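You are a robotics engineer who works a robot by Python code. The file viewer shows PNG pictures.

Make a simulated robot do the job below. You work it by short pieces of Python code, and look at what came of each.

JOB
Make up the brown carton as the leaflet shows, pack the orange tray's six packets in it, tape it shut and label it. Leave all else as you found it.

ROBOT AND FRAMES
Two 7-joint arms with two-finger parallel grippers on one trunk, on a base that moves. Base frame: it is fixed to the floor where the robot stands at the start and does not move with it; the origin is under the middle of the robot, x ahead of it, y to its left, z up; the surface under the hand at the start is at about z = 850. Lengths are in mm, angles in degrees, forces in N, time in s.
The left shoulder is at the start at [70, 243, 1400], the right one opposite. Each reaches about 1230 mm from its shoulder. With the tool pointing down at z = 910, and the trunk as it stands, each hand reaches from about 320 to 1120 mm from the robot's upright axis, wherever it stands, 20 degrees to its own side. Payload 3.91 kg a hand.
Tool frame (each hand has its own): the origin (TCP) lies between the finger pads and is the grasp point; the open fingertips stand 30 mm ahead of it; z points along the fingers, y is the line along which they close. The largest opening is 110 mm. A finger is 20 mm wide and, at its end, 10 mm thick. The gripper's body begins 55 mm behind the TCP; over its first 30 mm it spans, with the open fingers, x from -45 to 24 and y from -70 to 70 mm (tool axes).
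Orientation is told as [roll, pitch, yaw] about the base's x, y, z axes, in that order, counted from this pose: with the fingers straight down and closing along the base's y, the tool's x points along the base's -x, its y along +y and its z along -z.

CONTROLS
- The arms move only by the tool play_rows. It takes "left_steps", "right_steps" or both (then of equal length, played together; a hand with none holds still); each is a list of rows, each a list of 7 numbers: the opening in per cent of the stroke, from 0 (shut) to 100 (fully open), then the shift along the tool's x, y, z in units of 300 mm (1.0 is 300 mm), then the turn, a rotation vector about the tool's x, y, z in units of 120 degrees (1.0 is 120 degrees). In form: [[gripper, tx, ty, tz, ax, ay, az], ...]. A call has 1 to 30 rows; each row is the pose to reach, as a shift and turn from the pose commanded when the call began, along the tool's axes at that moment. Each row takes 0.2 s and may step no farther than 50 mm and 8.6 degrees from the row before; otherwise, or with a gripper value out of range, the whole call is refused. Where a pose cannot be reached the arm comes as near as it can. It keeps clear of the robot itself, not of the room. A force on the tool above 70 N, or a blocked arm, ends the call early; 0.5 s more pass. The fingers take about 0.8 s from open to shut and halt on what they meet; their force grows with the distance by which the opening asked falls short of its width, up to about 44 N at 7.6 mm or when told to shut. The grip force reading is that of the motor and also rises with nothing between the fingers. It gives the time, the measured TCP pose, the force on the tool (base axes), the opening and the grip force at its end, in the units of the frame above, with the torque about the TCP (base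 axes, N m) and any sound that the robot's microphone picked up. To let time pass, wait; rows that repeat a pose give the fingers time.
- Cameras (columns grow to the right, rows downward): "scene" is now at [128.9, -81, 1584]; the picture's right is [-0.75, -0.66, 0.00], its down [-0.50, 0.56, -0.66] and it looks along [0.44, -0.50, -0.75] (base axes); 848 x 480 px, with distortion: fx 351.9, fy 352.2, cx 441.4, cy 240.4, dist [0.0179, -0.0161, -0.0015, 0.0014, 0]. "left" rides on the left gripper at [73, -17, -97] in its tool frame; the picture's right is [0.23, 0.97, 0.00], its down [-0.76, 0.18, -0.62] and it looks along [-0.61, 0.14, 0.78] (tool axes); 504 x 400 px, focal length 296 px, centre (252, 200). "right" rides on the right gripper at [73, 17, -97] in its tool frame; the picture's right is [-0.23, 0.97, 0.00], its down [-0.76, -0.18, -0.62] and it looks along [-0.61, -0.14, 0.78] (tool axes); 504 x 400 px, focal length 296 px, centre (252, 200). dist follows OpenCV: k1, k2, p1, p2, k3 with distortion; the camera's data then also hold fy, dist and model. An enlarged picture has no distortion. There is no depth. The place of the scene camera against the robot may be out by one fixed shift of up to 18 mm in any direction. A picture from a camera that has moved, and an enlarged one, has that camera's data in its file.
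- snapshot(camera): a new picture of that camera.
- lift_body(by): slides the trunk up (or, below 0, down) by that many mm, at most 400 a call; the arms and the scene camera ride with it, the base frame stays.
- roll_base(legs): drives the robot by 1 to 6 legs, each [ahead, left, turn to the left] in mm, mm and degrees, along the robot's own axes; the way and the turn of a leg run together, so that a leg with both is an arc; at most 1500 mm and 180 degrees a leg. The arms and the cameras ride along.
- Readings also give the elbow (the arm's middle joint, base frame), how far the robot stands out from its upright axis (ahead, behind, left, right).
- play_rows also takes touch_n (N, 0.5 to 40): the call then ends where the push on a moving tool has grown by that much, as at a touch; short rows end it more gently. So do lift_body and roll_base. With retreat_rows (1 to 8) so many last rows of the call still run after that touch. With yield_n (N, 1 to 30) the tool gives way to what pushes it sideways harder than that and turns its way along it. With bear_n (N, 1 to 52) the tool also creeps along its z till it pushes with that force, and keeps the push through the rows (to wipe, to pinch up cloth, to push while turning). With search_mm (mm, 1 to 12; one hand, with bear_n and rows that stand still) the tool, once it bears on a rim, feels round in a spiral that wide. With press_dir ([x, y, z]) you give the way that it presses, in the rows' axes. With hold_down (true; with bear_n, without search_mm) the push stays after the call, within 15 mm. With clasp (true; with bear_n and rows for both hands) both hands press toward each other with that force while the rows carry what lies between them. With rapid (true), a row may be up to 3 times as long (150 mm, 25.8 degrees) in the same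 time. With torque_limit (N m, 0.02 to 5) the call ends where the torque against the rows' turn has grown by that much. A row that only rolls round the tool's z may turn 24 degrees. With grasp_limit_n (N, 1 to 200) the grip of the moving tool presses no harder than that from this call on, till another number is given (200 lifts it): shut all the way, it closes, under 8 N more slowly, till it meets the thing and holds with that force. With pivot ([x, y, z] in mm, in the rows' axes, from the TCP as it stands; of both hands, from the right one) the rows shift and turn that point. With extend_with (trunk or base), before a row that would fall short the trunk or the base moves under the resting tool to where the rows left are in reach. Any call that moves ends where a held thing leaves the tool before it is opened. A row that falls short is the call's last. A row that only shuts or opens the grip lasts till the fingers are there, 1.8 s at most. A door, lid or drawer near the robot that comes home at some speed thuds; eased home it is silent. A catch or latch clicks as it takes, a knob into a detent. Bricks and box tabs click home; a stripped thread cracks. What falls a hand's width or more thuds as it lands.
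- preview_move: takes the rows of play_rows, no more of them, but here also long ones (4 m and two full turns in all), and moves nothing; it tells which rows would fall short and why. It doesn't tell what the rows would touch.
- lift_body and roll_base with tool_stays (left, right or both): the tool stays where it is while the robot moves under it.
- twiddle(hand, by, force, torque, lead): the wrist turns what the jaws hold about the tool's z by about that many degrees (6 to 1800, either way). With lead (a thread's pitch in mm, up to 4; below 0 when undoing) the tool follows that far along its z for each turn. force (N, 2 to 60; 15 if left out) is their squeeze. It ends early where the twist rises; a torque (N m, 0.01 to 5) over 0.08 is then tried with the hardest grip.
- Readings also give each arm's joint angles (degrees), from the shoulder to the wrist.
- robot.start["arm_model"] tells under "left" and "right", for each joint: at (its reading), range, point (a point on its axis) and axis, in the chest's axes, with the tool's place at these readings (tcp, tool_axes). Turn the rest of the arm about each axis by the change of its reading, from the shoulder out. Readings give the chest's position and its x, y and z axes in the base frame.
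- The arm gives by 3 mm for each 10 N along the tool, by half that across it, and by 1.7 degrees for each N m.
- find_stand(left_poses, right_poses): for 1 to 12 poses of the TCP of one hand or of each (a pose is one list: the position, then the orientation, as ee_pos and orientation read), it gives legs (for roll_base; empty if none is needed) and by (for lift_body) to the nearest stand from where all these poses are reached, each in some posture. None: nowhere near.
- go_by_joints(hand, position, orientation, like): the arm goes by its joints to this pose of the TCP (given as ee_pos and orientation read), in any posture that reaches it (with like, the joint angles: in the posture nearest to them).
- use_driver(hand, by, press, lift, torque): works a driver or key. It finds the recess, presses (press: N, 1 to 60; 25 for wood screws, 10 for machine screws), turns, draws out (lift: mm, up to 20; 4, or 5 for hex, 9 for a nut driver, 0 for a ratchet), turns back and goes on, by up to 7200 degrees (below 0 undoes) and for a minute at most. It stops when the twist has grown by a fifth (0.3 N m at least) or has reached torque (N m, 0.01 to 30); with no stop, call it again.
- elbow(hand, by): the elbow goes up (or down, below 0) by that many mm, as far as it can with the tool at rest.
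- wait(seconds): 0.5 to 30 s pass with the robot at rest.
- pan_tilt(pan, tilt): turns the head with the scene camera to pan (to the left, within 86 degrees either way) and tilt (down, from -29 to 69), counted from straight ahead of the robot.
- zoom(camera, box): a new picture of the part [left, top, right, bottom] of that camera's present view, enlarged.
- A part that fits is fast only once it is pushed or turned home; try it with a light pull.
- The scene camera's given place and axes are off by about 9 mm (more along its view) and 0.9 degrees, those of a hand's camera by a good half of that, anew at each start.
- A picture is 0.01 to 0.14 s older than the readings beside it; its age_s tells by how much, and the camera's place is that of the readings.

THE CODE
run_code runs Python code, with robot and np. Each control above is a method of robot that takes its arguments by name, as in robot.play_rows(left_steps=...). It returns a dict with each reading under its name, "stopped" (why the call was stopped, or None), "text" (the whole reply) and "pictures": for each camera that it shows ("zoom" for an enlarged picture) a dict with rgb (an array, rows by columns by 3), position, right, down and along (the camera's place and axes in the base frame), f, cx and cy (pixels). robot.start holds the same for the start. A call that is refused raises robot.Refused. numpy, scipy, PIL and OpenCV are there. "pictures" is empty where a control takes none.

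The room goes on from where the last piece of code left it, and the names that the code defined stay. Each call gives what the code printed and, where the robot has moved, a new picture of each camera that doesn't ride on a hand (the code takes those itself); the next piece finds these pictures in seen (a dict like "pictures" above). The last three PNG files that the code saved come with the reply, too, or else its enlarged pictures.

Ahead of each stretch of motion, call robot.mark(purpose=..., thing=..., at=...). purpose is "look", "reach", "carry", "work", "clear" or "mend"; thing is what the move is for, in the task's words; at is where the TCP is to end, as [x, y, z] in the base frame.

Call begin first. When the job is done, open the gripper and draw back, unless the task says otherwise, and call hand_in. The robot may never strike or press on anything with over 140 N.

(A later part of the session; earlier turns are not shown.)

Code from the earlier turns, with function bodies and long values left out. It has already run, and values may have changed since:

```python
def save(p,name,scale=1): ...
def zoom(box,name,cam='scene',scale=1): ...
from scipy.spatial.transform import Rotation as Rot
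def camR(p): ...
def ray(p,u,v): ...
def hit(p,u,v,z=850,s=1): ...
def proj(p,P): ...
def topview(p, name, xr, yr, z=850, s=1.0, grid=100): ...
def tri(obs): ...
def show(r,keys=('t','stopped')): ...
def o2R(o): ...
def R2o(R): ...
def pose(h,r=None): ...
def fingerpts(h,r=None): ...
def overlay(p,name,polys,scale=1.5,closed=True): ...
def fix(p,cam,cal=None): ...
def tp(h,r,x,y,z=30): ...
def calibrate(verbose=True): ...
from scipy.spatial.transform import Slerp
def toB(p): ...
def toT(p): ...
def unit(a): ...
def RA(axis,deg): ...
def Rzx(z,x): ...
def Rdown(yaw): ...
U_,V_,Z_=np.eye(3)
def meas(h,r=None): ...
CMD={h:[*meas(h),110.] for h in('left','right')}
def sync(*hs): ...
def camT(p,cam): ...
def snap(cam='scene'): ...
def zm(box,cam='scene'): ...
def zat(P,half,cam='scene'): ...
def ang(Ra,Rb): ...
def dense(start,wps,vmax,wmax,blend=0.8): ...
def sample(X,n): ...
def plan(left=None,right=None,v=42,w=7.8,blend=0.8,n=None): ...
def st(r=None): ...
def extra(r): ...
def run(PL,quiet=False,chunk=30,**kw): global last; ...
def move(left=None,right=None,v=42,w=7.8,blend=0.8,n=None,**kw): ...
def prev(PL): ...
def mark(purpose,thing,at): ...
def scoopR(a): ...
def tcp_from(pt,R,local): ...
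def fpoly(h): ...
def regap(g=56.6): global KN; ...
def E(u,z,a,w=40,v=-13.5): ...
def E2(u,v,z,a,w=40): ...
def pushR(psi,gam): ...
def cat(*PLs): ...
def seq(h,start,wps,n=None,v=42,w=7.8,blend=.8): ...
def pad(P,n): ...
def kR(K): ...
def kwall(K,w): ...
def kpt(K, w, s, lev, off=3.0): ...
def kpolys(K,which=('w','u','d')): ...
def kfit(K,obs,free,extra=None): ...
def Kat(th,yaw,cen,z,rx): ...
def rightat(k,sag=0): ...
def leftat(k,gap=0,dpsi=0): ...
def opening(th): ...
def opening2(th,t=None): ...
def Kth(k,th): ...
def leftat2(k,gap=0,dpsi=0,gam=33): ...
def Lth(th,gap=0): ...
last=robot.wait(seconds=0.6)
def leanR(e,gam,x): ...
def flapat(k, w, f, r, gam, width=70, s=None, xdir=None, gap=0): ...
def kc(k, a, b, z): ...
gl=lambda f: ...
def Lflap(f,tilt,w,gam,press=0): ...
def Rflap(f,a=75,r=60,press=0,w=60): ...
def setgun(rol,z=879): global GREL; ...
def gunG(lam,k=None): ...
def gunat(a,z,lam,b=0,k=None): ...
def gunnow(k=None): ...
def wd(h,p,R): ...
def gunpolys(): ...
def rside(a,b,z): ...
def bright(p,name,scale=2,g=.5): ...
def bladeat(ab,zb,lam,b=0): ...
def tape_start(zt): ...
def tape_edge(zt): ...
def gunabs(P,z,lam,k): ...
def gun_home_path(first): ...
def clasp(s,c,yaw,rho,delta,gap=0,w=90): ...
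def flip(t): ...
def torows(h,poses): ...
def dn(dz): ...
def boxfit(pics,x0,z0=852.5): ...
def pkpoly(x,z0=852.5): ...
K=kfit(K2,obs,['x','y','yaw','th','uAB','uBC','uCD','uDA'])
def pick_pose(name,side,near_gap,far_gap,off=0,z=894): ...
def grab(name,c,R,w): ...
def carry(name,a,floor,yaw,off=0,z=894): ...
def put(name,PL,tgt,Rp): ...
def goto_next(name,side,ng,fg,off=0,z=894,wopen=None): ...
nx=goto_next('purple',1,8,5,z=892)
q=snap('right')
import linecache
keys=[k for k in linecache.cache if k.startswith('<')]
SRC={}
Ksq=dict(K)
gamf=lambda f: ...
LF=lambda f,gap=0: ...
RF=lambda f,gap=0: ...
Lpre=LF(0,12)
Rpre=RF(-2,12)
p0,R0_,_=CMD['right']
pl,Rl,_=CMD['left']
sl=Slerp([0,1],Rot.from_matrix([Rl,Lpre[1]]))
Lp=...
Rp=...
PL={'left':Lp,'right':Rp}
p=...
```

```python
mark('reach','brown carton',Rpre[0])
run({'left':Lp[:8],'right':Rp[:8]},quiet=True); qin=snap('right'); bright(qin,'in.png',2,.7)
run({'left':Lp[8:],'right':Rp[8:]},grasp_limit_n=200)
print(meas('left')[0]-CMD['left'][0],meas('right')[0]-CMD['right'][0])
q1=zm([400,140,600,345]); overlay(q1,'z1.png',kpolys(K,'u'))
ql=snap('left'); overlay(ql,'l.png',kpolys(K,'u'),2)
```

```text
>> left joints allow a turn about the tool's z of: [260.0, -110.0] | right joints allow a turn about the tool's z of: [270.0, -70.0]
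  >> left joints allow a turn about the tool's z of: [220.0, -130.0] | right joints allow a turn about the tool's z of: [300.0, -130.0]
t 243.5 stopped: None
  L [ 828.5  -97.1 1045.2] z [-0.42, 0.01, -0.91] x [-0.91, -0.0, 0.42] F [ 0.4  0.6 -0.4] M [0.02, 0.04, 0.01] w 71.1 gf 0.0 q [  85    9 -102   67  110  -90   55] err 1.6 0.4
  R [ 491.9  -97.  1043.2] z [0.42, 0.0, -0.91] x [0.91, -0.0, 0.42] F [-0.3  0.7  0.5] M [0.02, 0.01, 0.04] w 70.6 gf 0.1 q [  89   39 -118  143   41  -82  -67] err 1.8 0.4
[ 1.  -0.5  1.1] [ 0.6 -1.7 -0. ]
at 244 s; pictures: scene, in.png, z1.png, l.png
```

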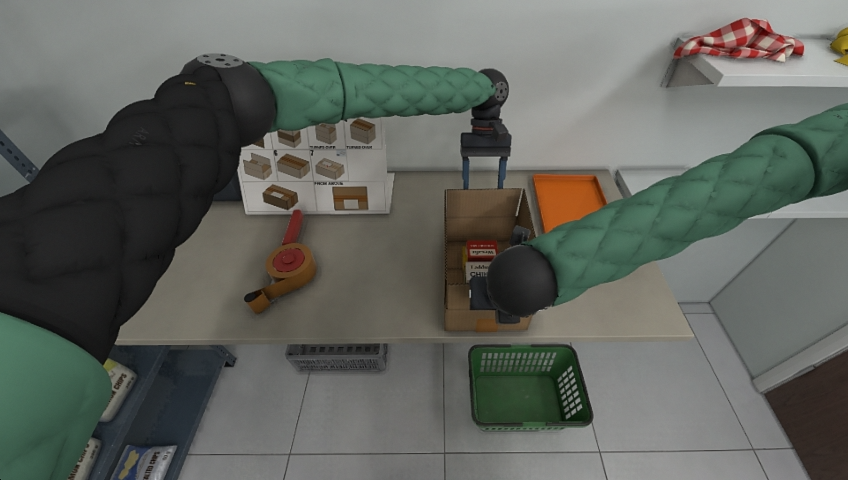

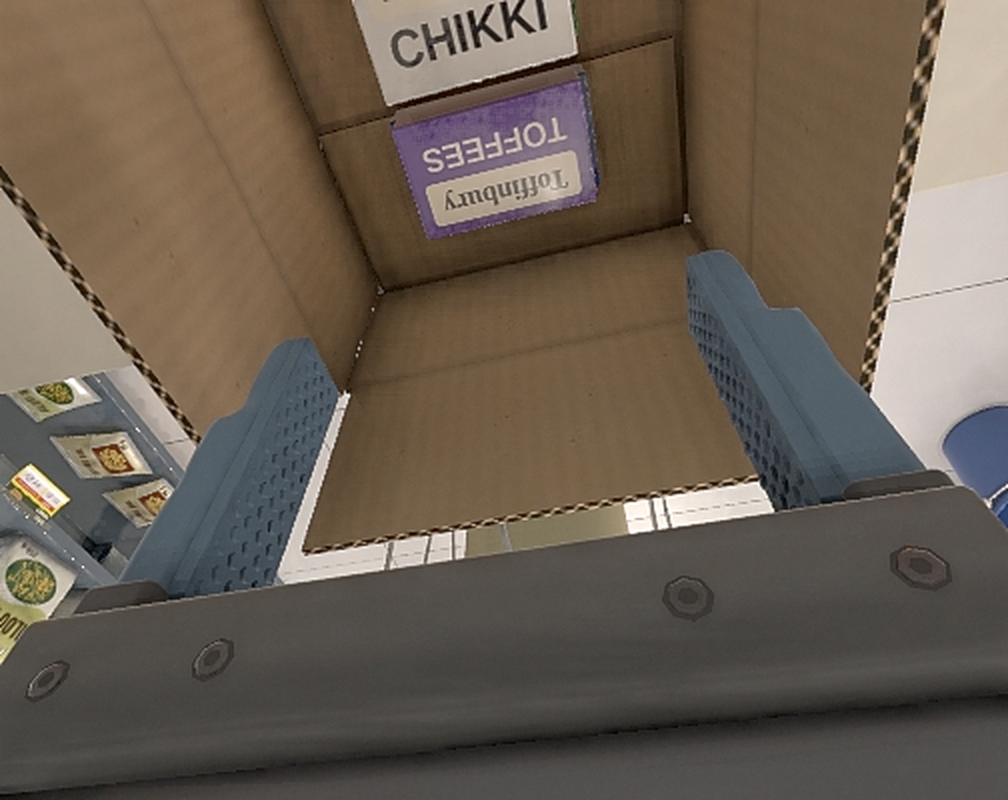

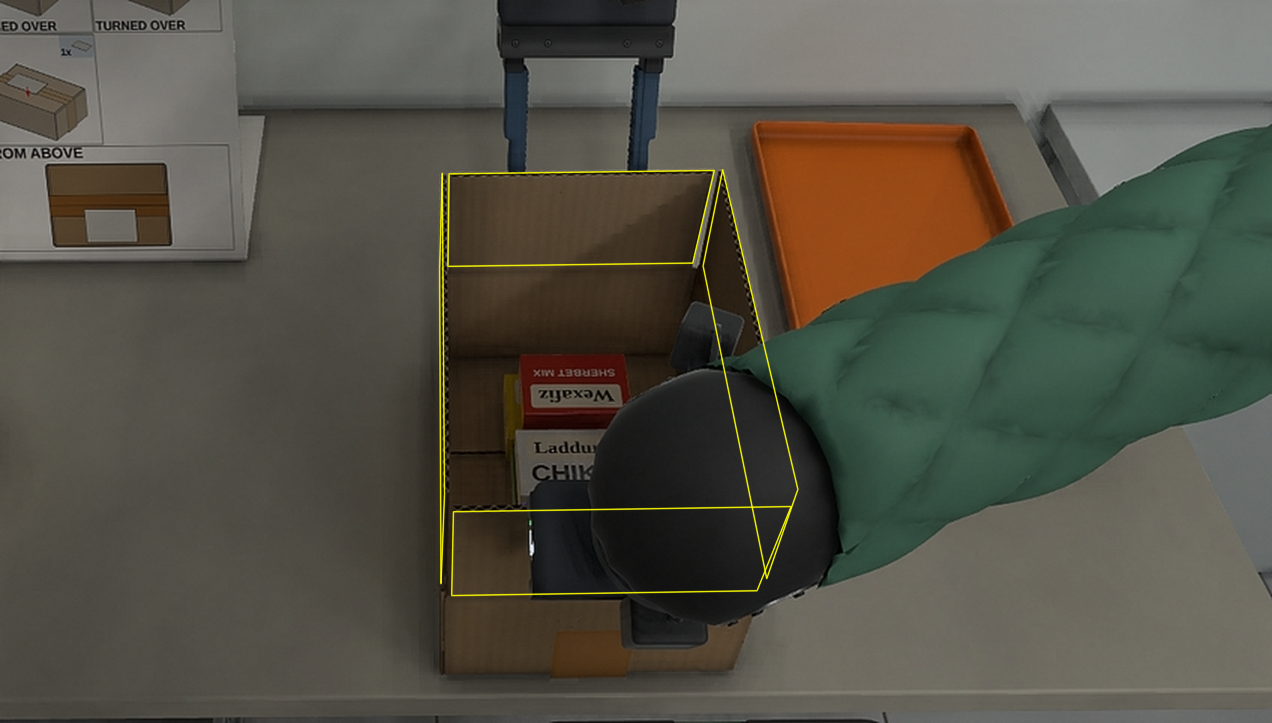

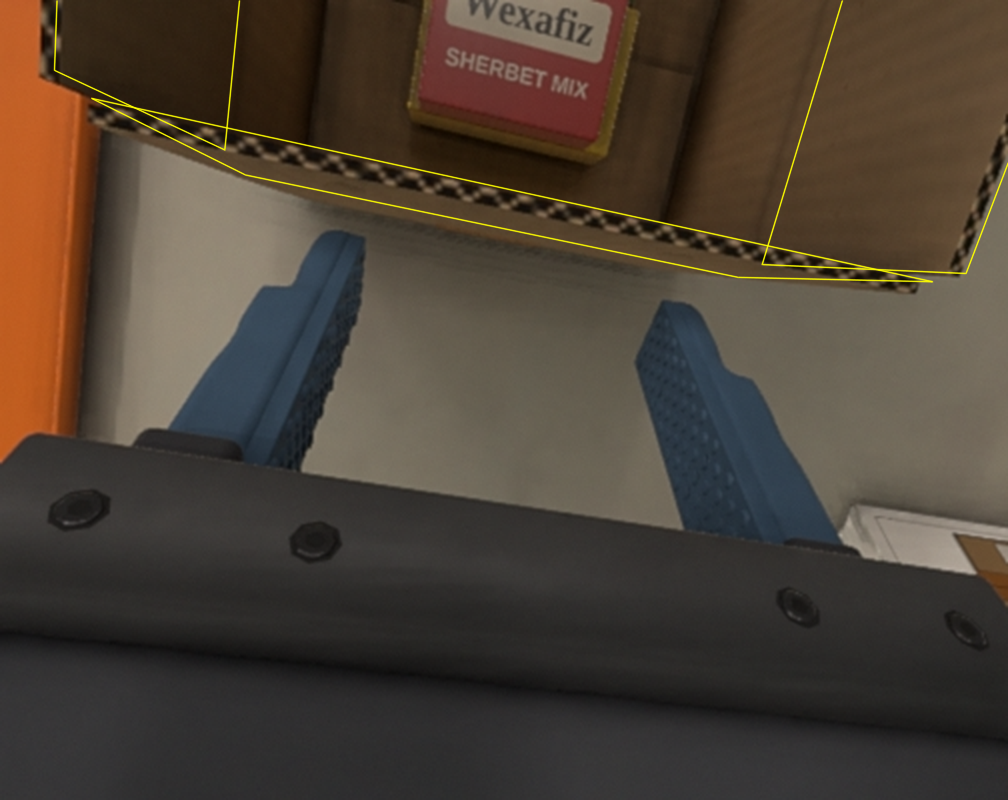

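```python
sync()
fs=[-3,1,8,18,30,42,54,66,78,90,99,106,112]
Lp=[LF(f) for f in fs]; Rp=[RF(f) for f in fs]
mark('work','brown carton',Rp[-1][0])
run({'left':Lp,'right':Rp})
q1=zm([400,140,600,345]); save(q1,'z1.png',1.5)
save(snap('left'),'l.png',2); save(snap('right'),'r.png',2)
```

```text
>> left joints allow a turn about the tool's z of: [230.0, -110.0] | right joints allow a turn about the tool's z of: [340.0, -110.0]
t 246.5 stopped: None
  L [736.9 -97.7 970.2] z [-0.34, -0.0, -0.94] x [-0.94, -0.0, 0.34] F [-0.8 -0.1  3.7] M [0.01, 0.04, 0.05] w 70.8 gf 0.0 q [  82   13 -106   82  103  -78   65] err 3.3 0.3
  R [582.1 -92.8 972.1] z [0.35, 0.0, -0.94] x [0.94, 0.0, 0.35] F [1.2 1.4 3.9] M [-0.05, -0.06, 0.07] w 70.3 gf 0.1 q [  86   38 -119  128   45  -71  -77] err 4.2 0.8
at 247 s; pictures: scene, z1.png, l.png, r.png
```

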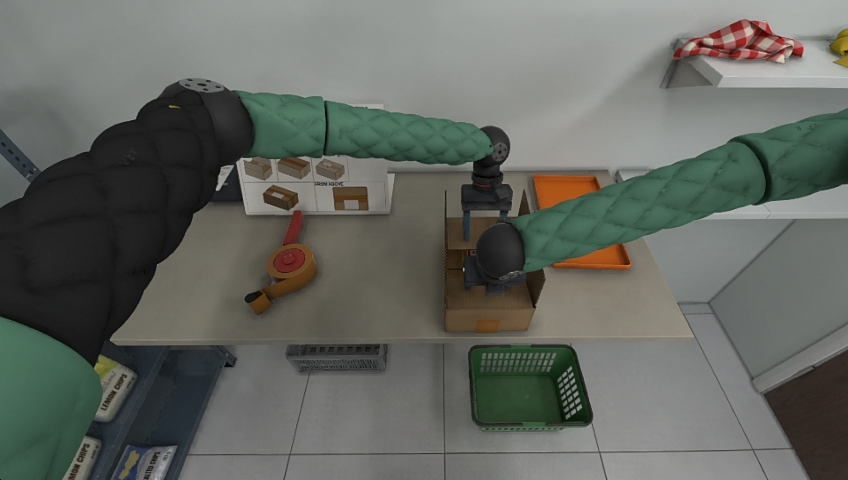

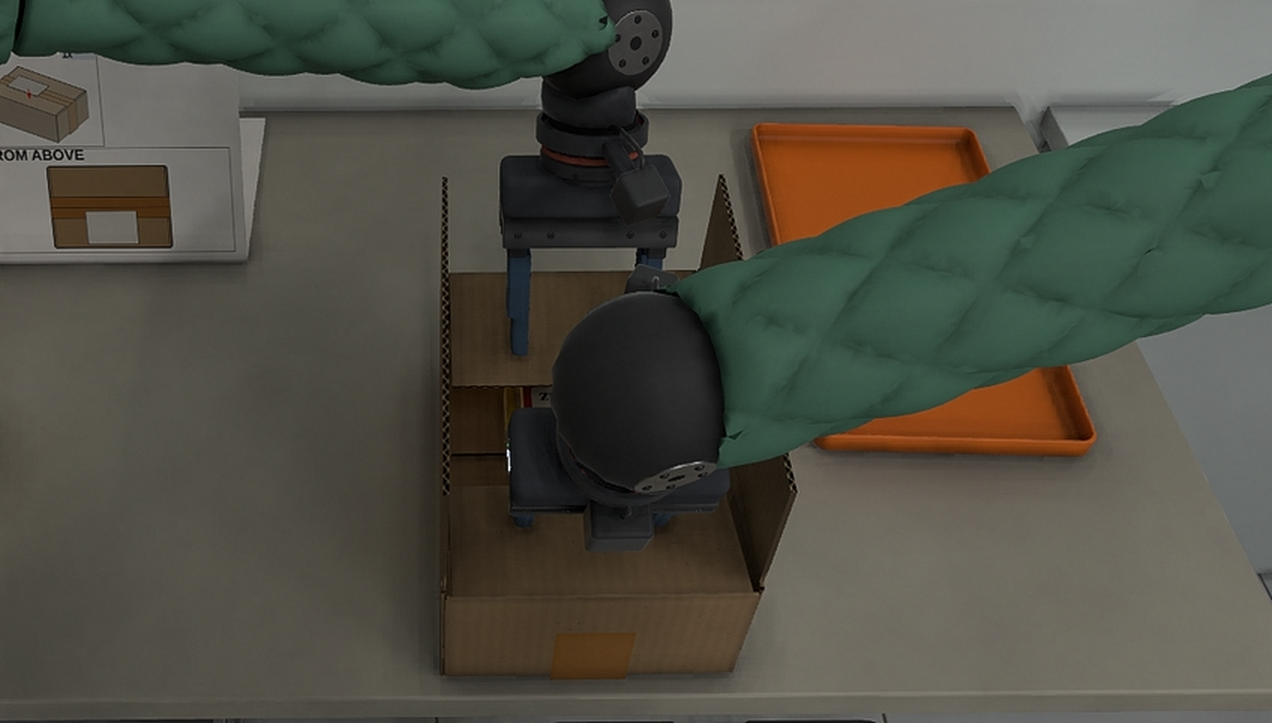

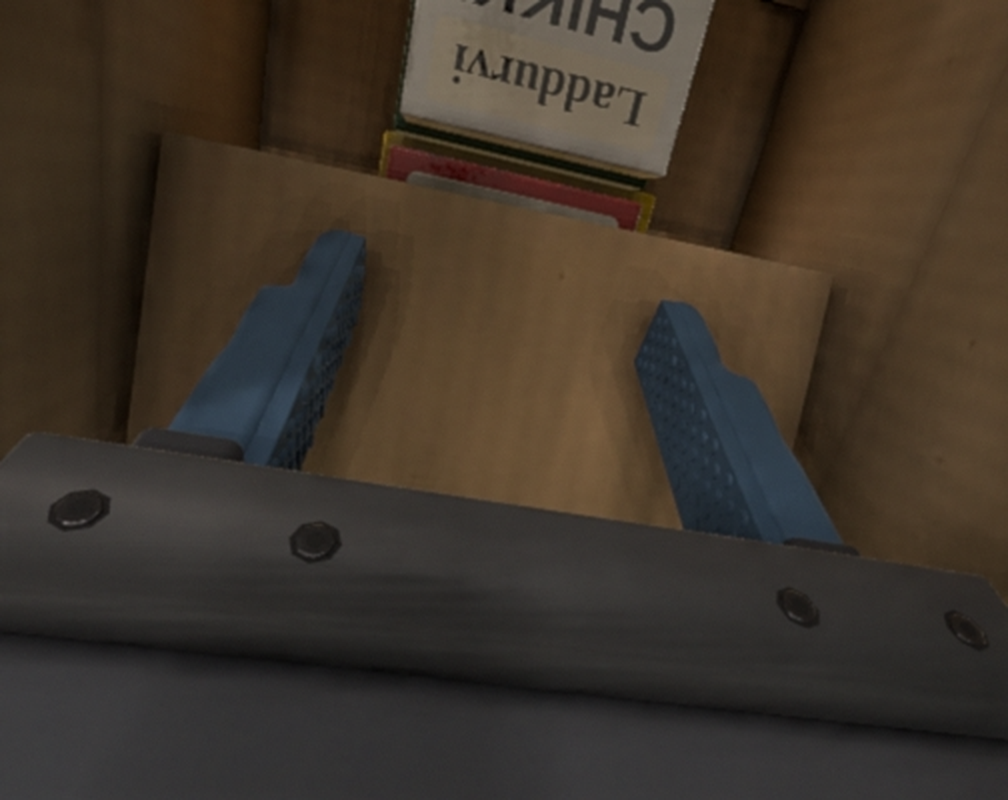

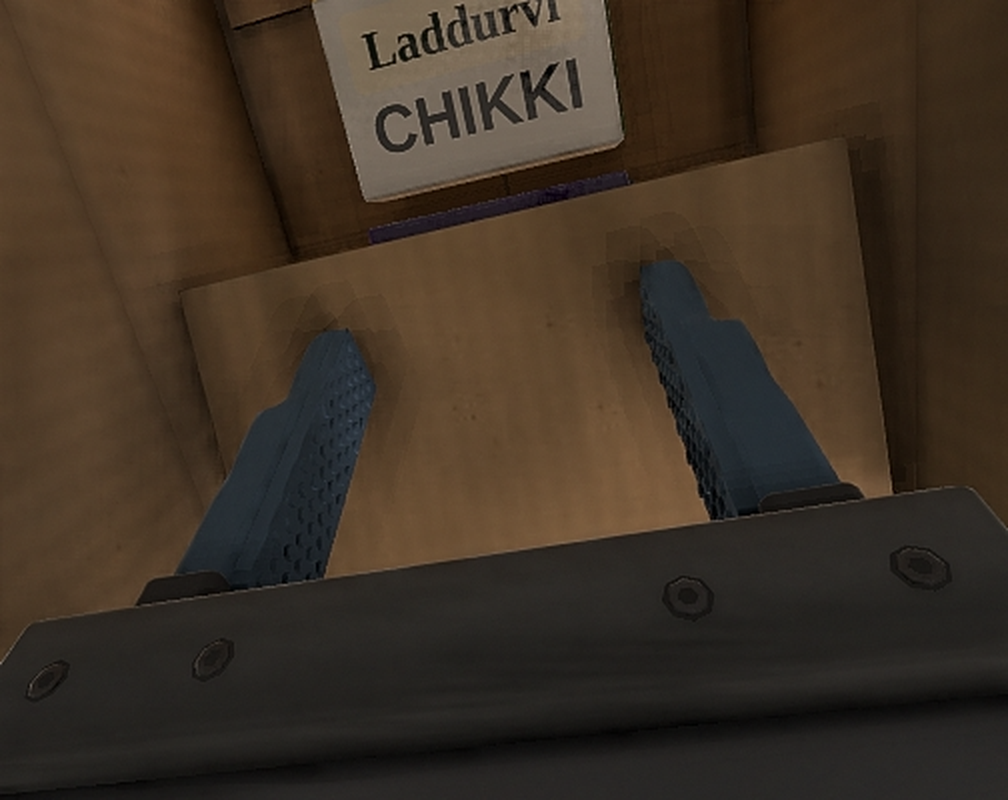

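```python
fs=[116,120,124]
run({'left':[LF(f) for f in fs],'right':[RF(f) for f in fs]},touch_n=6)
fs=[114,101,88,76,64,54]
mark('clear','brown carton',RF(54)[0])
run({'left':[LF(f) for f in fs],'right':[RF(f) for f in fs]})
q1=zm([400,140,600,345]); save(q1,'z1.png',1.5)
ql=snap('left'); qr=snap('right'); save(ql,'l.png',2); save(qr,'r.png',2)
```

```text
>> left joints allow a turn about the tool's z of: [230.0, -110.0] | right joints allow a turn about the tool's z of: [340.0, -110.0]
t 247.5 stopped: None
  L [740.6 -97.  958.7] z [-0.33, 0.0, -0.94] x [-0.94, -0.0, 0.33] F [-3.5 -1.2  2.5] M [0.01, 0.11, 0.01] w 70.9 gf 0.1 q [  81   13 -106   81  102  -78   65] err 2.5 0.3
  R [579.6 -92.6 959.7] z [0.34, 0.0, -0.94] x [0.94, 0.0, 0.34] F [2.2 0.2 4. ] M [-0.11, -0.09, 0.09] w 70.4 gf 0.1 q [  85   38 -120  128   44  -71  -77] err 3.8 0.7
  >> left joints allow a turn about the tool's z of: [230.0, -130.0] | right joints allow a turn about the tool's z of: [340.0, -120.0]
t 249.3 stopped: None
  L [ 753.5  -97.8 1024.3] z [-0.38, 0.0, -0.92] x [-0.92, -0.0, 0.38] F [ 0.1 -0.9 -0.3] M [-0.0, 0.02, -0.01] w 70.9 gf 0.0 q [  84   14 -104   81  107  -83   64] err 2.4 0.3
  R [ 565.8  -95.1 1025.3] z [0.39, -0.0, -0.92] x [0.92, 0.0, 0.39] F [-0.6 -0.1 -0.2] M [-0.03, 0.03, -0.03] w 70.5 gf 0.0 q [  89   39 -118  134   46  -75  -75] err 2.0 0.2
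at 249 s; pictures: scene, z1.png, l.png, r.png
```

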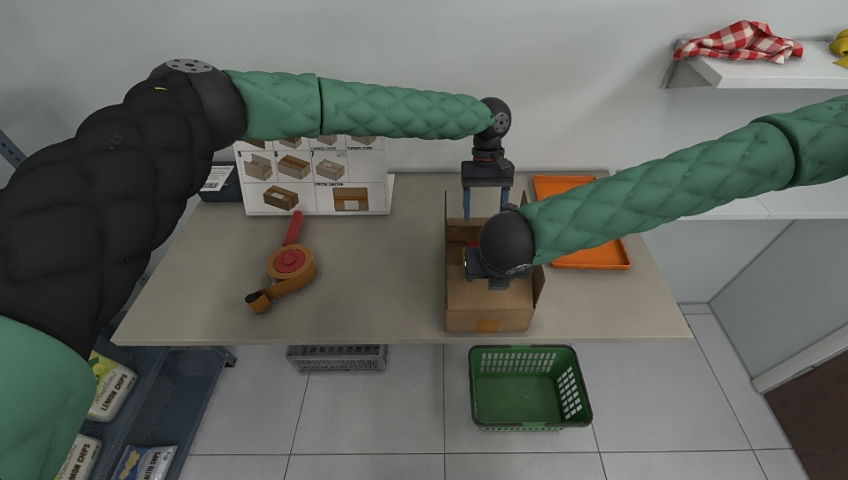

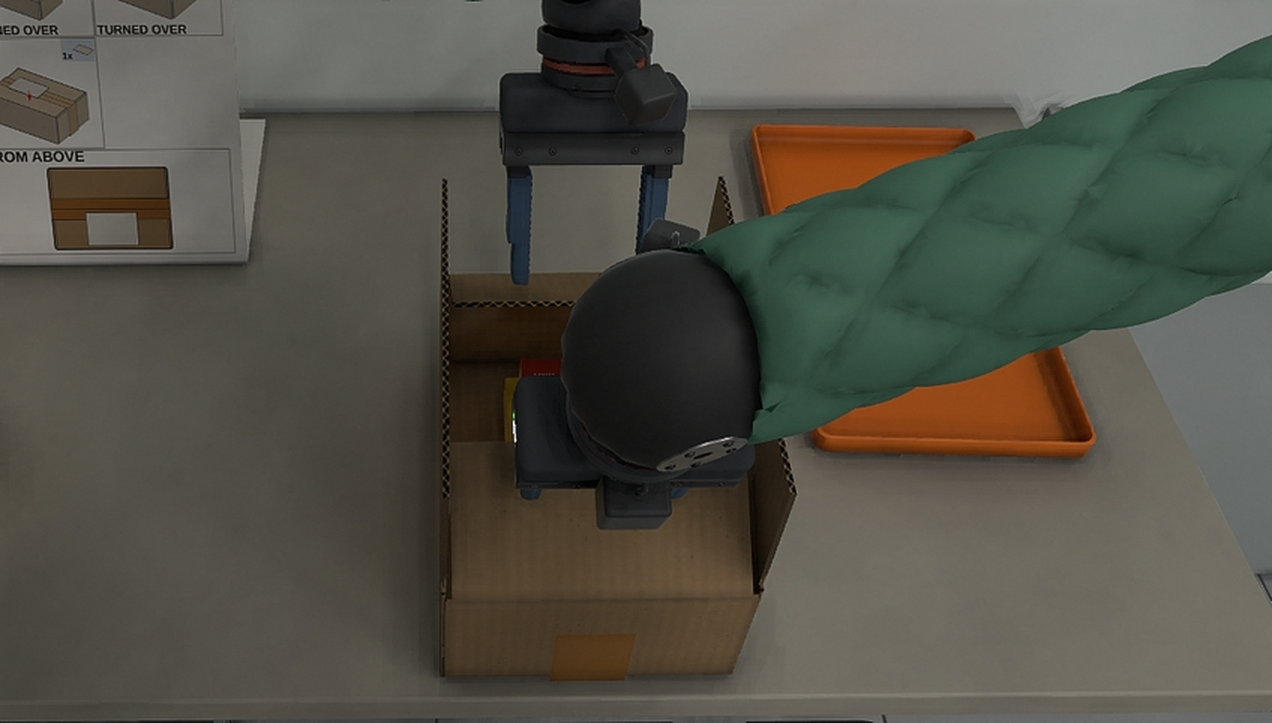

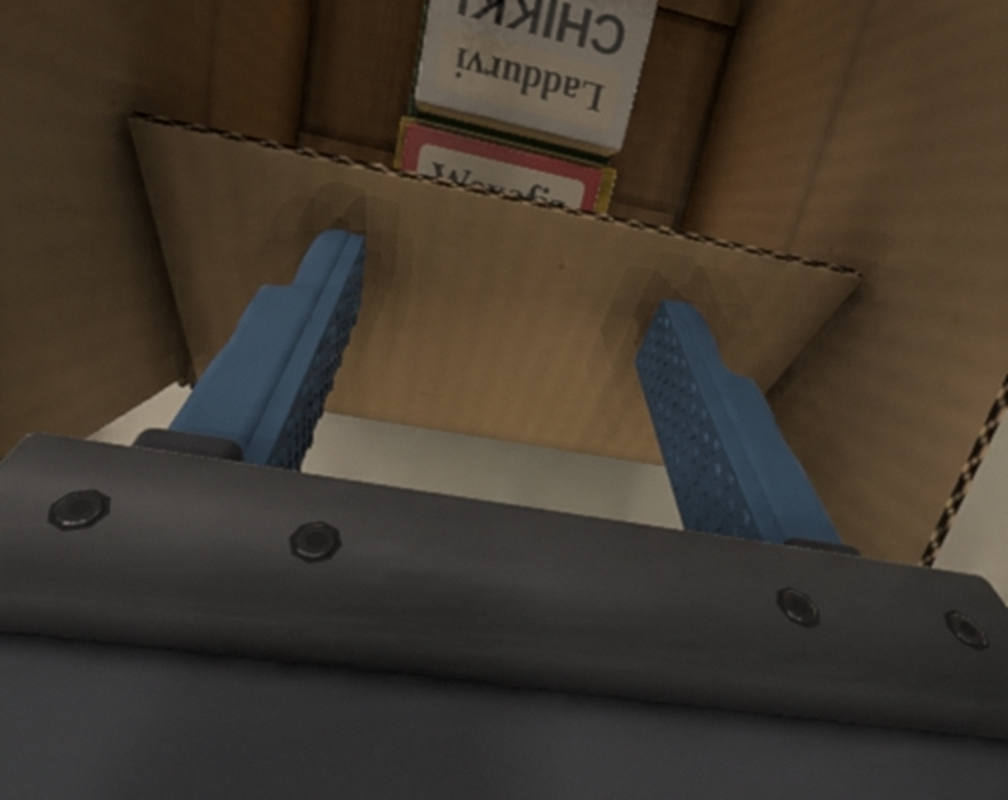

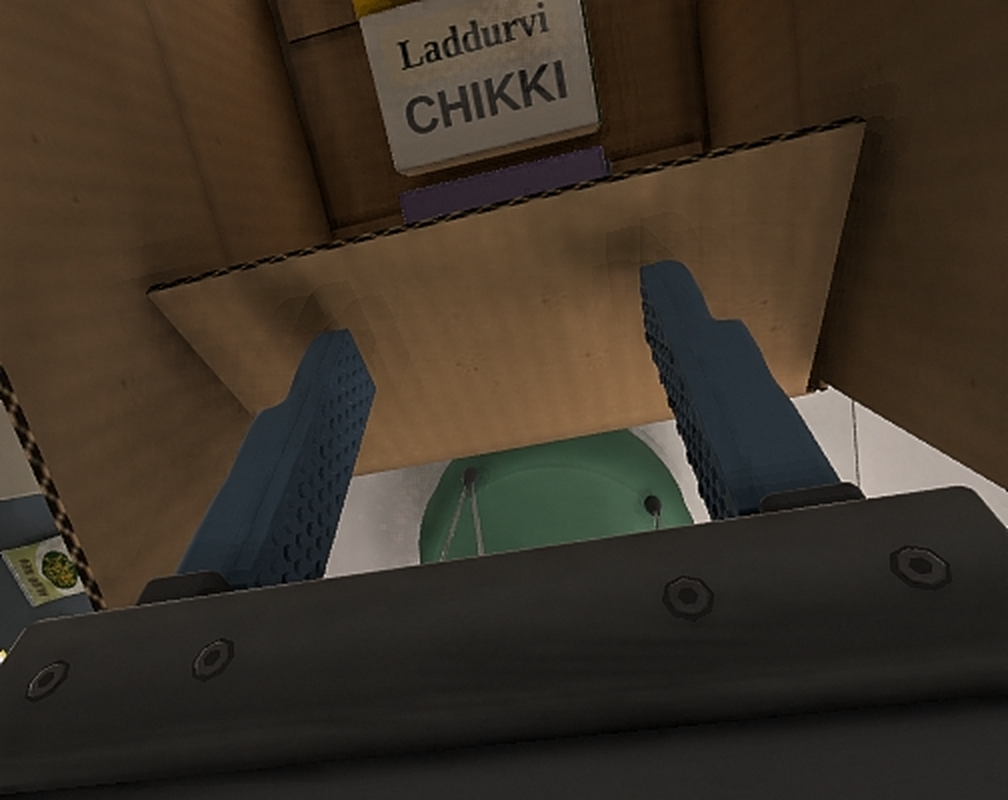

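```python
K.update(uAB=58,uCD=58)
obs=[(q1,(442,676),1.5,('CD',-3,-2)),(q1,(733,672),1.5,('CD',3,-2)),(q1,(445,180),1.5,('DA',-3,2,1.5)),(q1,(446,497),1.5,('DA',3,2,1.5)),(q1,(794,492),1.5,('BC',-3,2,1.5)),(q1,(722,177),1.5,('BC',3,2,1.5)),(q1,(452,442),1.5,('CD',-3,2)),(q1,(452,301),1.5,('AB',3,2)),
(ql,(130,118),2,('AB',-3,2)),(ql,(862,276),2,('AB',3,2)),(qr,(147,293),2,('CD',-3,2)),(qr,(865,123),2,('CD',3,2)),(qr,(808,392),2,('CD',3,1)),(ql,(193,386),2,('AB',-3,1))]
K=kfit(K,obs,['x','y','yaw','th','uBC','uAB','uCD','uDA']); print(kc(K,0,0,0))
for w_ in('AB','CD'): print(w_,kpt(K,w_,90,2)-kc(K,0,0,0))
sync()
dd=kR(K)@U_; nn=kR(K)@V_; DZ=K['z']-990.3; print(DZ)
Lpre=flapat(K,'DA',-2,70,22,70,xdir=nn,gap=10)
Rh=Rdown(90+K['yaw']-.5)
Lp=seq('left',CMD['left'],[([778,-92,1100],leanR(U_,18,-U_)),([745,10,1108],leanR([1,2,0],18,[-.5,1,0])),(Lpre[0]+[0,12,38],Lpre[1]),Lpre],blend=.6)
Rp=[tuple(CMD['right'])]+seq('right',CMD['right'],[([590,-100,1055],leanR(-U_,14,[1,-.3,0]),80),(kc(K,0,-20,1046),Rh,110)],n=len(Lp)-1)
PL={'left':Lp,'right':Rp}; prev(PL)
def corners(p,R): return np.array([p+R@[x,y,-55] for x in(-45,24) for y in(-70,70)])
for (p,R,w),(p2,R2,w2) in zip(Lp,Rp): print(np.round(p),'tips',np.round(p+R@[0,45,30]),np.round(p+R@[0,-45,30]),'|',np.round(p2),'body z',np.round(corners(p2,R2)[:,2].min()),'cams',round(np.linalg.norm(p+R@[73,-17,-97]-p2-R2@[73,17,-97])))
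```

```text
{'x': np.float64(791.7), 'y': np.float64(-188.4), 'yaw': np.float64(-0.7), 'th': np.float64(91.4), 'uBC': np.float64(0.9), 'uAB': np.float64(58.9), 'uCD': np.float64(61.6), 'uDA': np.float64(0.2)}
res [  3.2 -82.3 -22.1 -83.9   0.4  -1.9  -0.4   0.6  -0.2   0.8   0.2  -2.1  -1.8  -0.9   1.5  -0.   -0.4  -2.2   3.5  -0.2   1.2   0.3   0.1   0.1   1.4   5.4
   1.9   3.7]
[660.6 -96.8   0. ]
AB [  56.1   -2.2 1003.1]
CD [-53.9   2.2 999.6]
-84.79999999999995
17 rows; every row is in reach
[ 759.  -96. 1043.] tips [ 748.  -51. 1015.] [ 749. -141. 1015.] | [ 566.  -95. 1025.] body z 1058.0 cams 132
[ 770.  -93. 1077.] tips [ 761.  -48. 1049.] [ 760. -138. 1049.] | [ 569.  -96. 1029.] body z 1063.0 cams 141
[ 775.  -86. 1098.] tips [ 769.  -42. 1068.] [ 764. -131. 1071.] | [ 575.  -97. 1037.] body z 1071.0 cams 140
[ 773.  -75. 1101.] tips [ 772.  -32. 1069.] [ 757. -120. 1076.] | [ 583.  -99. 1046.] body z 1082.0 cams 132
[ 769.  -63. 1102.] tips [ 775.  -22. 1068.] [ 749. -108. 1079.] | [ 590. -100. 1052.] body z 1090.0 cams 135
[ 765.  -52. 1103.] tips [ 777.  -14. 1067.] [ 741.  -95. 1081.] | [ 597. -102. 1054.] body z 1093.0 cams 151
[ 761.  -40. 1104.] tips [ 778.   -6. 1066.] [ 733.  -81. 1084.] | [ 604. -103. 1053.] body z 1093.0 cams 173
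[ 757.  -28. 1105.] tips [ 780.    1. 1066.] [ 725.  -67. 1086.] | [ 610. -105. 1052.] body z 1093.0 cams 197
[ 754.  -17. 1106.] tips [ 780.    8. 1066.] [ 718.  -53. 1088.] | [ 616. -106. 1052.] body z 1094.0 cams 223
[ 750.   -5. 1107.] tips [ 781.   14. 1067.] [ 711.  -38. 1089.] | [ 623. -108. 1051.] body z 1095.0 cams 248
[ 744.    6. 1107.] tips [ 779.   19. 1067.] [ 702.  -23. 1090.] | [ 629. -109. 1050.] body z 1096.0 cams 272
[ 730.   15. 1105.] tips [ 768.   23. 1067.] [ 686.  -10. 1086.] | [ 635. -111. 1049.] body z 1097.0 cams 289
[ 710.   23. 1102.] tips [ 751.   25. 1066.] [ 665.    2. 1081.] | [ 641. -112. 1048.] body z 1098.0 cams 303
[ 689.   31. 1098.] tips [ 732.   27. 1065.] [ 644.   14. 1074.] | [ 648. -114. 1048.] body z 1099.0 cams 316
[ 670.   37. 1092.] tips [ 714.   28. 1062.] [ 625.   24. 1066.] | [ 654. -115. 1047.] body z 1100.0 cams 328
[ 661.   34. 1072.] tips [ 706.   23. 1044.] [ 616.   24. 1044.] | [ 658. -116. 1046.] body z 1101.0 cams 328
[ 660.   29. 1055.] tips [ 705.   18. 1027.] [ 615.   19. 1027.] | [ 661. -117. 1046.] body z 1101.0 cams 324
at 249 s; pictures: scene
```

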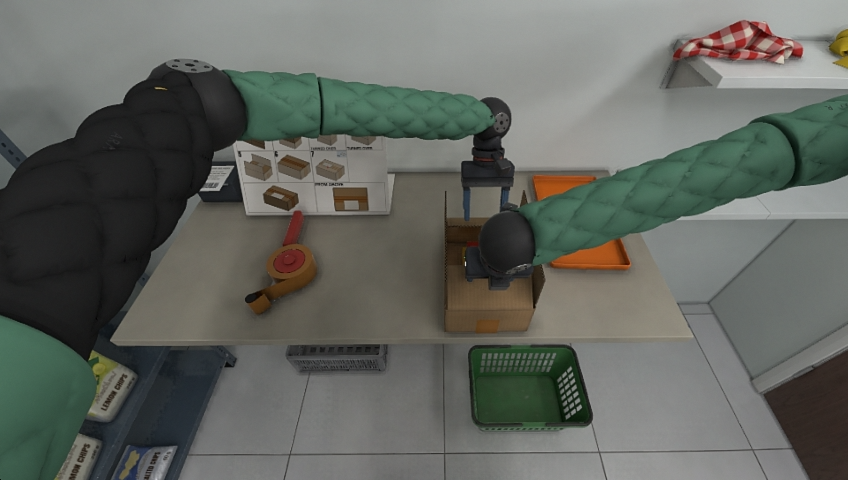

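```python
obs[0]=(q1,(442,676),1.5,('CD',-.01,-1)); obs[1]=(q1,(733,672),1.5,('CD',0,-1))
K=kfit(K,obs,['x','y','yaw','th','uBC','uAB','uCD','uDA']); print(kc(K,0,0,0))
for w_ in('AB','CD'): print(w_,kpt(K,w_,90,2)-kc(K,0,0,0))
dd=kR(K)@U_; nn=kR(K)@V_
Lpre=flapat(K,'DA',-2,70,22,70,xdir=nn,gap=10); Rh=Rdown(90+K['yaw']+.5)
Lp=seq('left',CMD['left'],[([778,-92,1100],leanR(U_,18,-U_)),([745,10,1108],leanR([1,2,0],18,[-.5,1,0])),(Lpre[0]+[0,12,38],Lpre[1]),Lpre],blend=.6)
Rp=[tuple(CMD['right'])]+seq('right',CMD['right'],[([590,-100,1055],leanR(-U_,14,[1,-.3,0]),80),(kc(K,1,-20,1046),Rh,110)],n=len(Lp)-1)
PL={'left':Lp,'right':Rp}
mark('reach','brown carton',Rp[-1][0])
run(PL)
q1=zm([400,140,600,345]); overlay(q1,'z1.png',kpolys(K,'u'))
qr=snap('right'); overlay(qr,'r.png',kpolys(K,'u')[1::2]+fpoly('right'),2)
```

```text
{'x': np.float64(792.7), 'y': np.float64(-188.6), 'yaw': np.float64(-0.7), 'th': np.float64(91.4), 'uBC': np.float64(0.9), 'uAB': np.float64(59.4), 'uCD': np.float64(60.9), 'uDA': np.float64(0.2)}
res [ 2.1  0.9 -2.1  0.6  0.5 -2.4 -0.5 -0.1 -0.3 -0.1  0.3 -2.7 -1.9 -1.7  1.7  0.2 -0.2 -1.4  2.6  0.1  0.2  0.1  0.5 -0.6  1.2  4.4  1.6  4.7]
[661.5 -96.8   0. ]
AB [  55.6   -2.4 1002.4]
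CD [ -54.4    2.4 1000.5]
  >> left joints allow a turn about the tool's z of: [150.0, -190.0] | right joints allow a turn about the tool's z of: [190.0, -150.0]
t 254.0 stopped: None
  L [ 661.9   32.  1055. ] z [-0.01, -0.38, -0.93] x [0.01, 0.93, -0.38] F [0.2 0.3 0.2] M [-0.01, 0.04, 0.0] w 70.9 gf 0.1 q [ 80  41 -97 115  83 -59 -18] err 2.8 0.3
  R [ 662.9 -117.2 1045.1] z [-0.0, 0.01, -1.0] x [0.0, -1.0, -0.01] F [0.1 0.3 0. ] M [-0.01, 0.02, 0.0] w 109.4 gf 0.1 q [  84   43 -101  116   78  -78  -15] err 1.0 0.5
at 254 s; pictures: scene, z1.png, r.png
```

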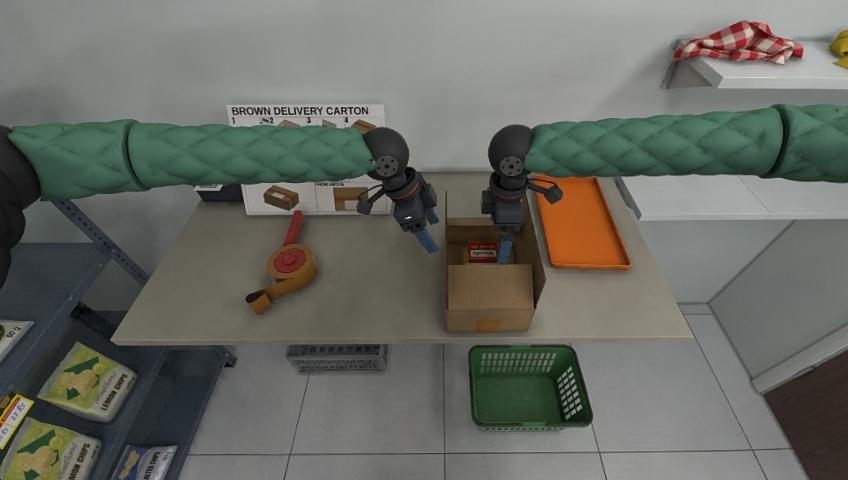

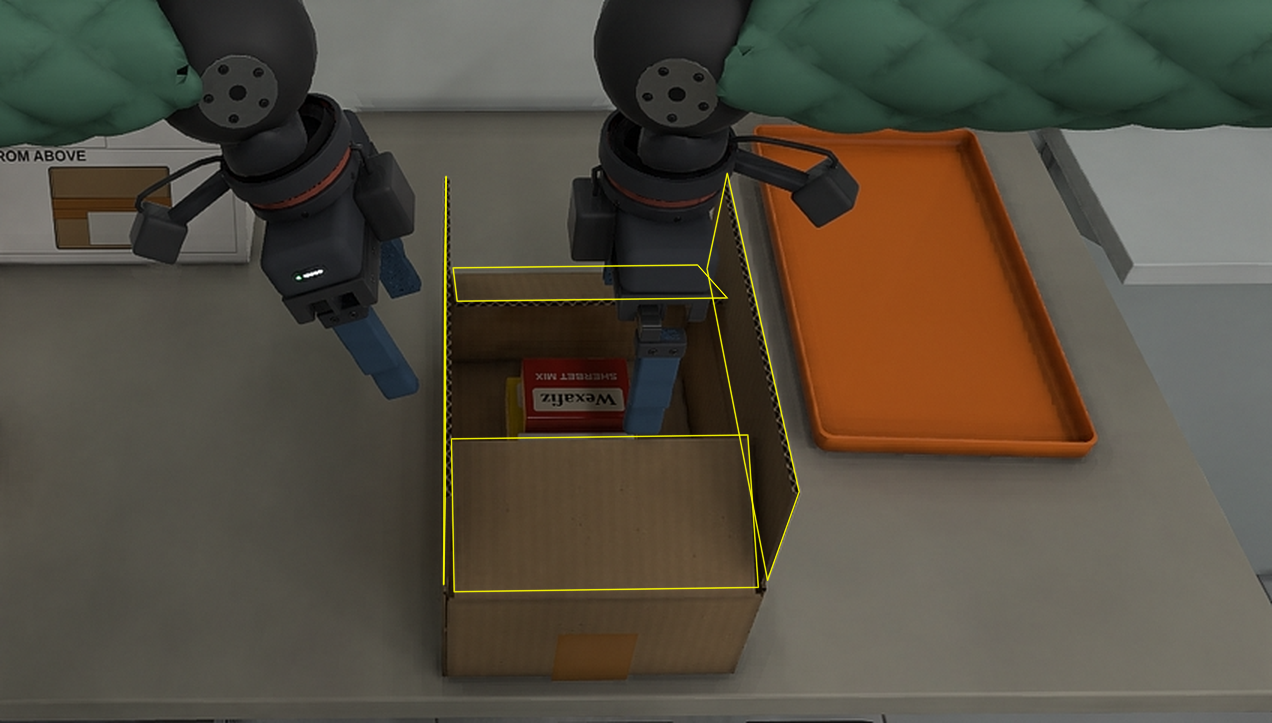

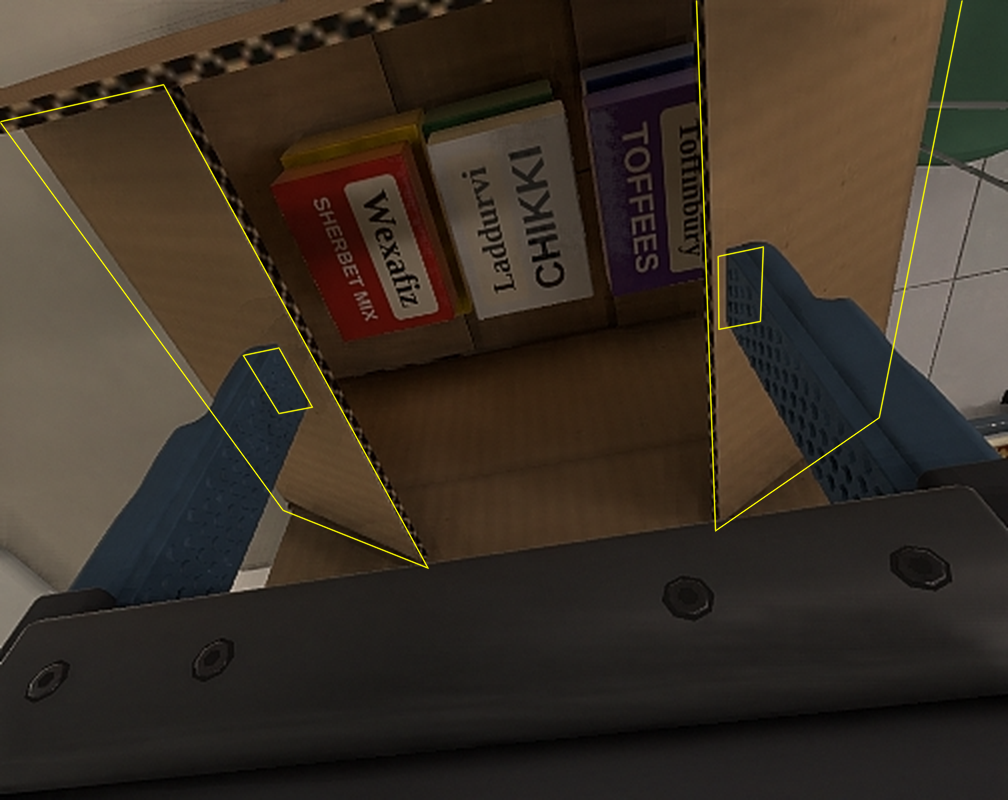

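```python
sync()
mark('work','brown carton',kc(K,1,-20,981))
move(right=[(kc(K,1,-20,1027),),(kc(K,1,-20,981),)],v=14,blend=.3)
Lp=[flapat(K,'DA',f,70,gl(f),70,xdir=nn) for f in(-3,3,10,18,27,36,45,54,62)]
if 2<last['right_ft_force'][2]<12 and not last['stopped']:
    mark('work','brown carton',Lp[-1][0])
    run({'left':Lp})
q1=zm([400,140,600,345]); save(q1,'z1.png',1.5)
qr=snap('right'); save(qr,'r.png',2)
```

```text
>> right joints allow a turn about the tool's z of: [190.0, -160.0]
t 255.6 stopped: None
  L [ 662.1   31.6 1054.9] z [-0.01, -0.38, -0.93] x [0.01, 0.93, -0.38] F [-0.2 -1.3 -0.5] M [0.02, 0.0, 0.02] w 70.9 gf 0.1 q [ 80  41 -97 115  83 -59 -18] err 0.5 0.0
  R [ 663.1 -116.6  981.7] z [0.0, 0.01, -1.0] x [-0.0, -1.0, -0.01] F [-0.   0.4  4.1] M [-0.02, 0.04, -0.02] w 109.3 gf 0.0 q [  80   41 -104  113   74  -74  -15] err 0.8 0.1
  >> left joints allow a turn about the tool's z of: [150.0, -190.0]
t 257.8 stopped: None
  L [ 661.2  -51.  1019.5] z [-0.01, -0.61, -0.79] x [0.01, 0.79, -0.61] F [-0.8  0.8  4.8] M [-0.1, -0.03, -0.06] w 70.9 gf 0.0 q [ 72  36 -94 111  82 -45 -20] err 3.4 0.2
  R [ 663.1 -116.4  981.6] z [0.0, 0.01, -1.0] x [-0.0, -1.0, -0.01] F [-0.4 -0.9  1.7] M [0.0, -0.01, 0.03] w 109.4 gf 0.1 q [  80   41 -104  113   74  -74  -15] err 0.8 0.1
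at 258 s; pictures: scene, z1.png, r.png
```

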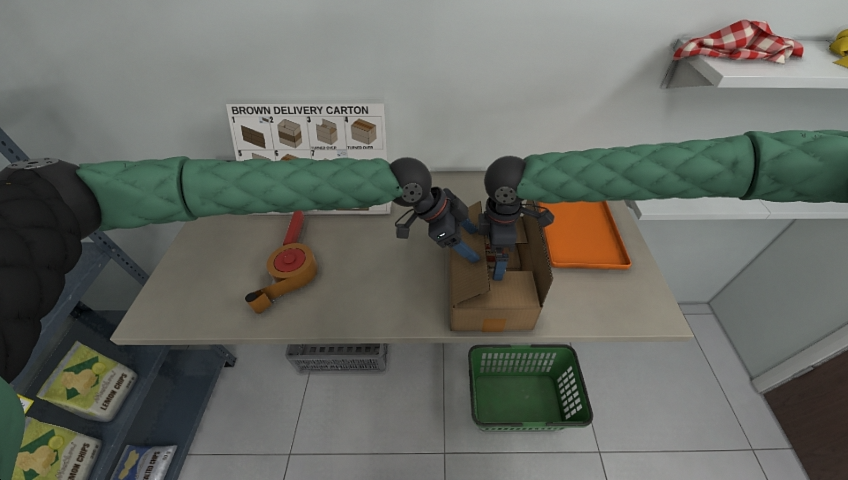

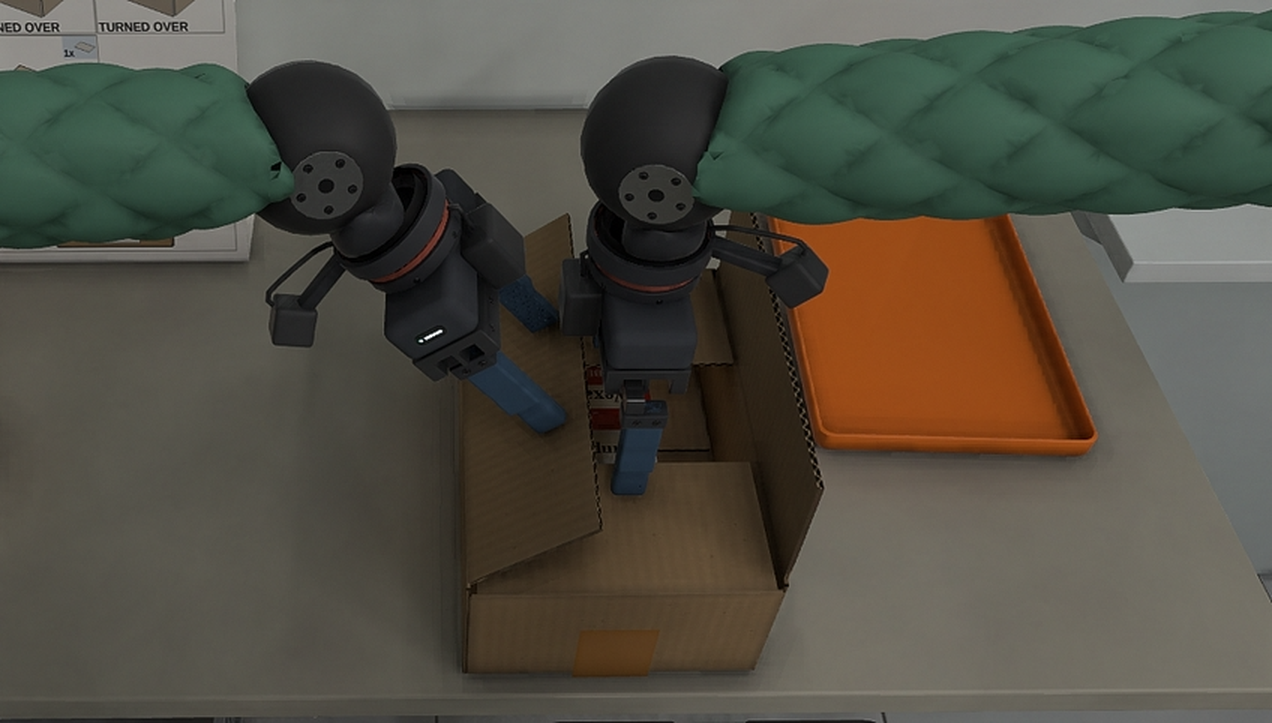

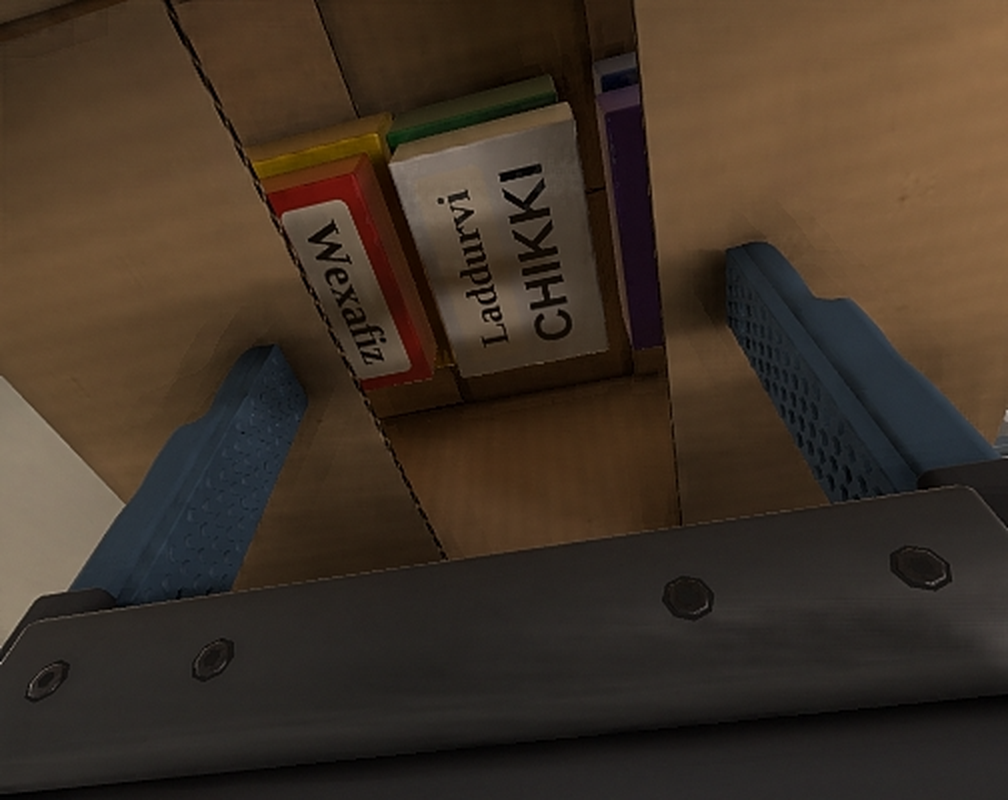

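```python
K.update(uAB=96,uCD=96,uDA=58)
obs=[(q1,(463,673),1.5,('CD',-.01,-1)),(q1,(755,670),1.5,('CD',0,-1)),(q1,(567,214),1.5,('DA',-3,2)),(q1,(599,531),1.5,('DA',3,2)),(q1,(821,488),1.5,('BC',-3,2,1.5)),(q1,(751,463),1.5,('CD',3,2)),
(q1,(468,593),1.5,('CD',-.01,1)),(q1,(786,590),1.5,('CD',0,1)),(q1,(733,363),1.5,('AB',-3,2))]
K=kfit(K,obs,['x','y','yaw','th','uBC','uAB','uCD','uDA'])
print(kc(K,0,0,0), meas('left')[0]-CMD['left'][0], meas('right')[0]-CMD['right'][0])
dd=kR(K)@U_; nn=kR(K)@V_
pL,RL=meas('left'); offL=CMD['left'][0]-pL+[0,0,2]
X0=pL+RL@[10,-44,29]; c0=kc(K,0,0,0); a0=(X0-c0)@dd
hinge=kc(K,0,90,K['z']+52.4); v0=X0-hinge; r0=np.sqrt((v0@nn)**2+v0[2]**2-9); print('a',a0,'r',r0,'f',np.degrees(np.arctan2(-v0@nn,v0[2])),'right b',(meas('right')[0]-c0)@nn)
overlay(q1,'z1.png',kpolys(K,'u'))
```

```text
{'x': np.float64(792.1), 'y': np.float64(-199.1), 'yaw': np.float64(-0.4), 'th': np.float64(90.9), 'uBC': np.float64(0.3), 'uAB': np.float64(93.7), 'uCD': np.float64(92.8), 'uDA': np.float64(54.3)}
res [ 1.9  0.8 -2.7  0.7  0.8 -1.1  1.  -0.8 -0.   0.6 -0.9 -0.2  0.8  0.2 -1.2 -0.  -0.4 -0.1]
[ 661.3 -108.1    0. ] [ 1.5 -3.   0.8] [0.4 0.4 0.6]
a -44.37470006895876 r 53.181498394955085 f 52.55812355871694 right b -8.307985081610244
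at 258 s; pictures: z1.png
```

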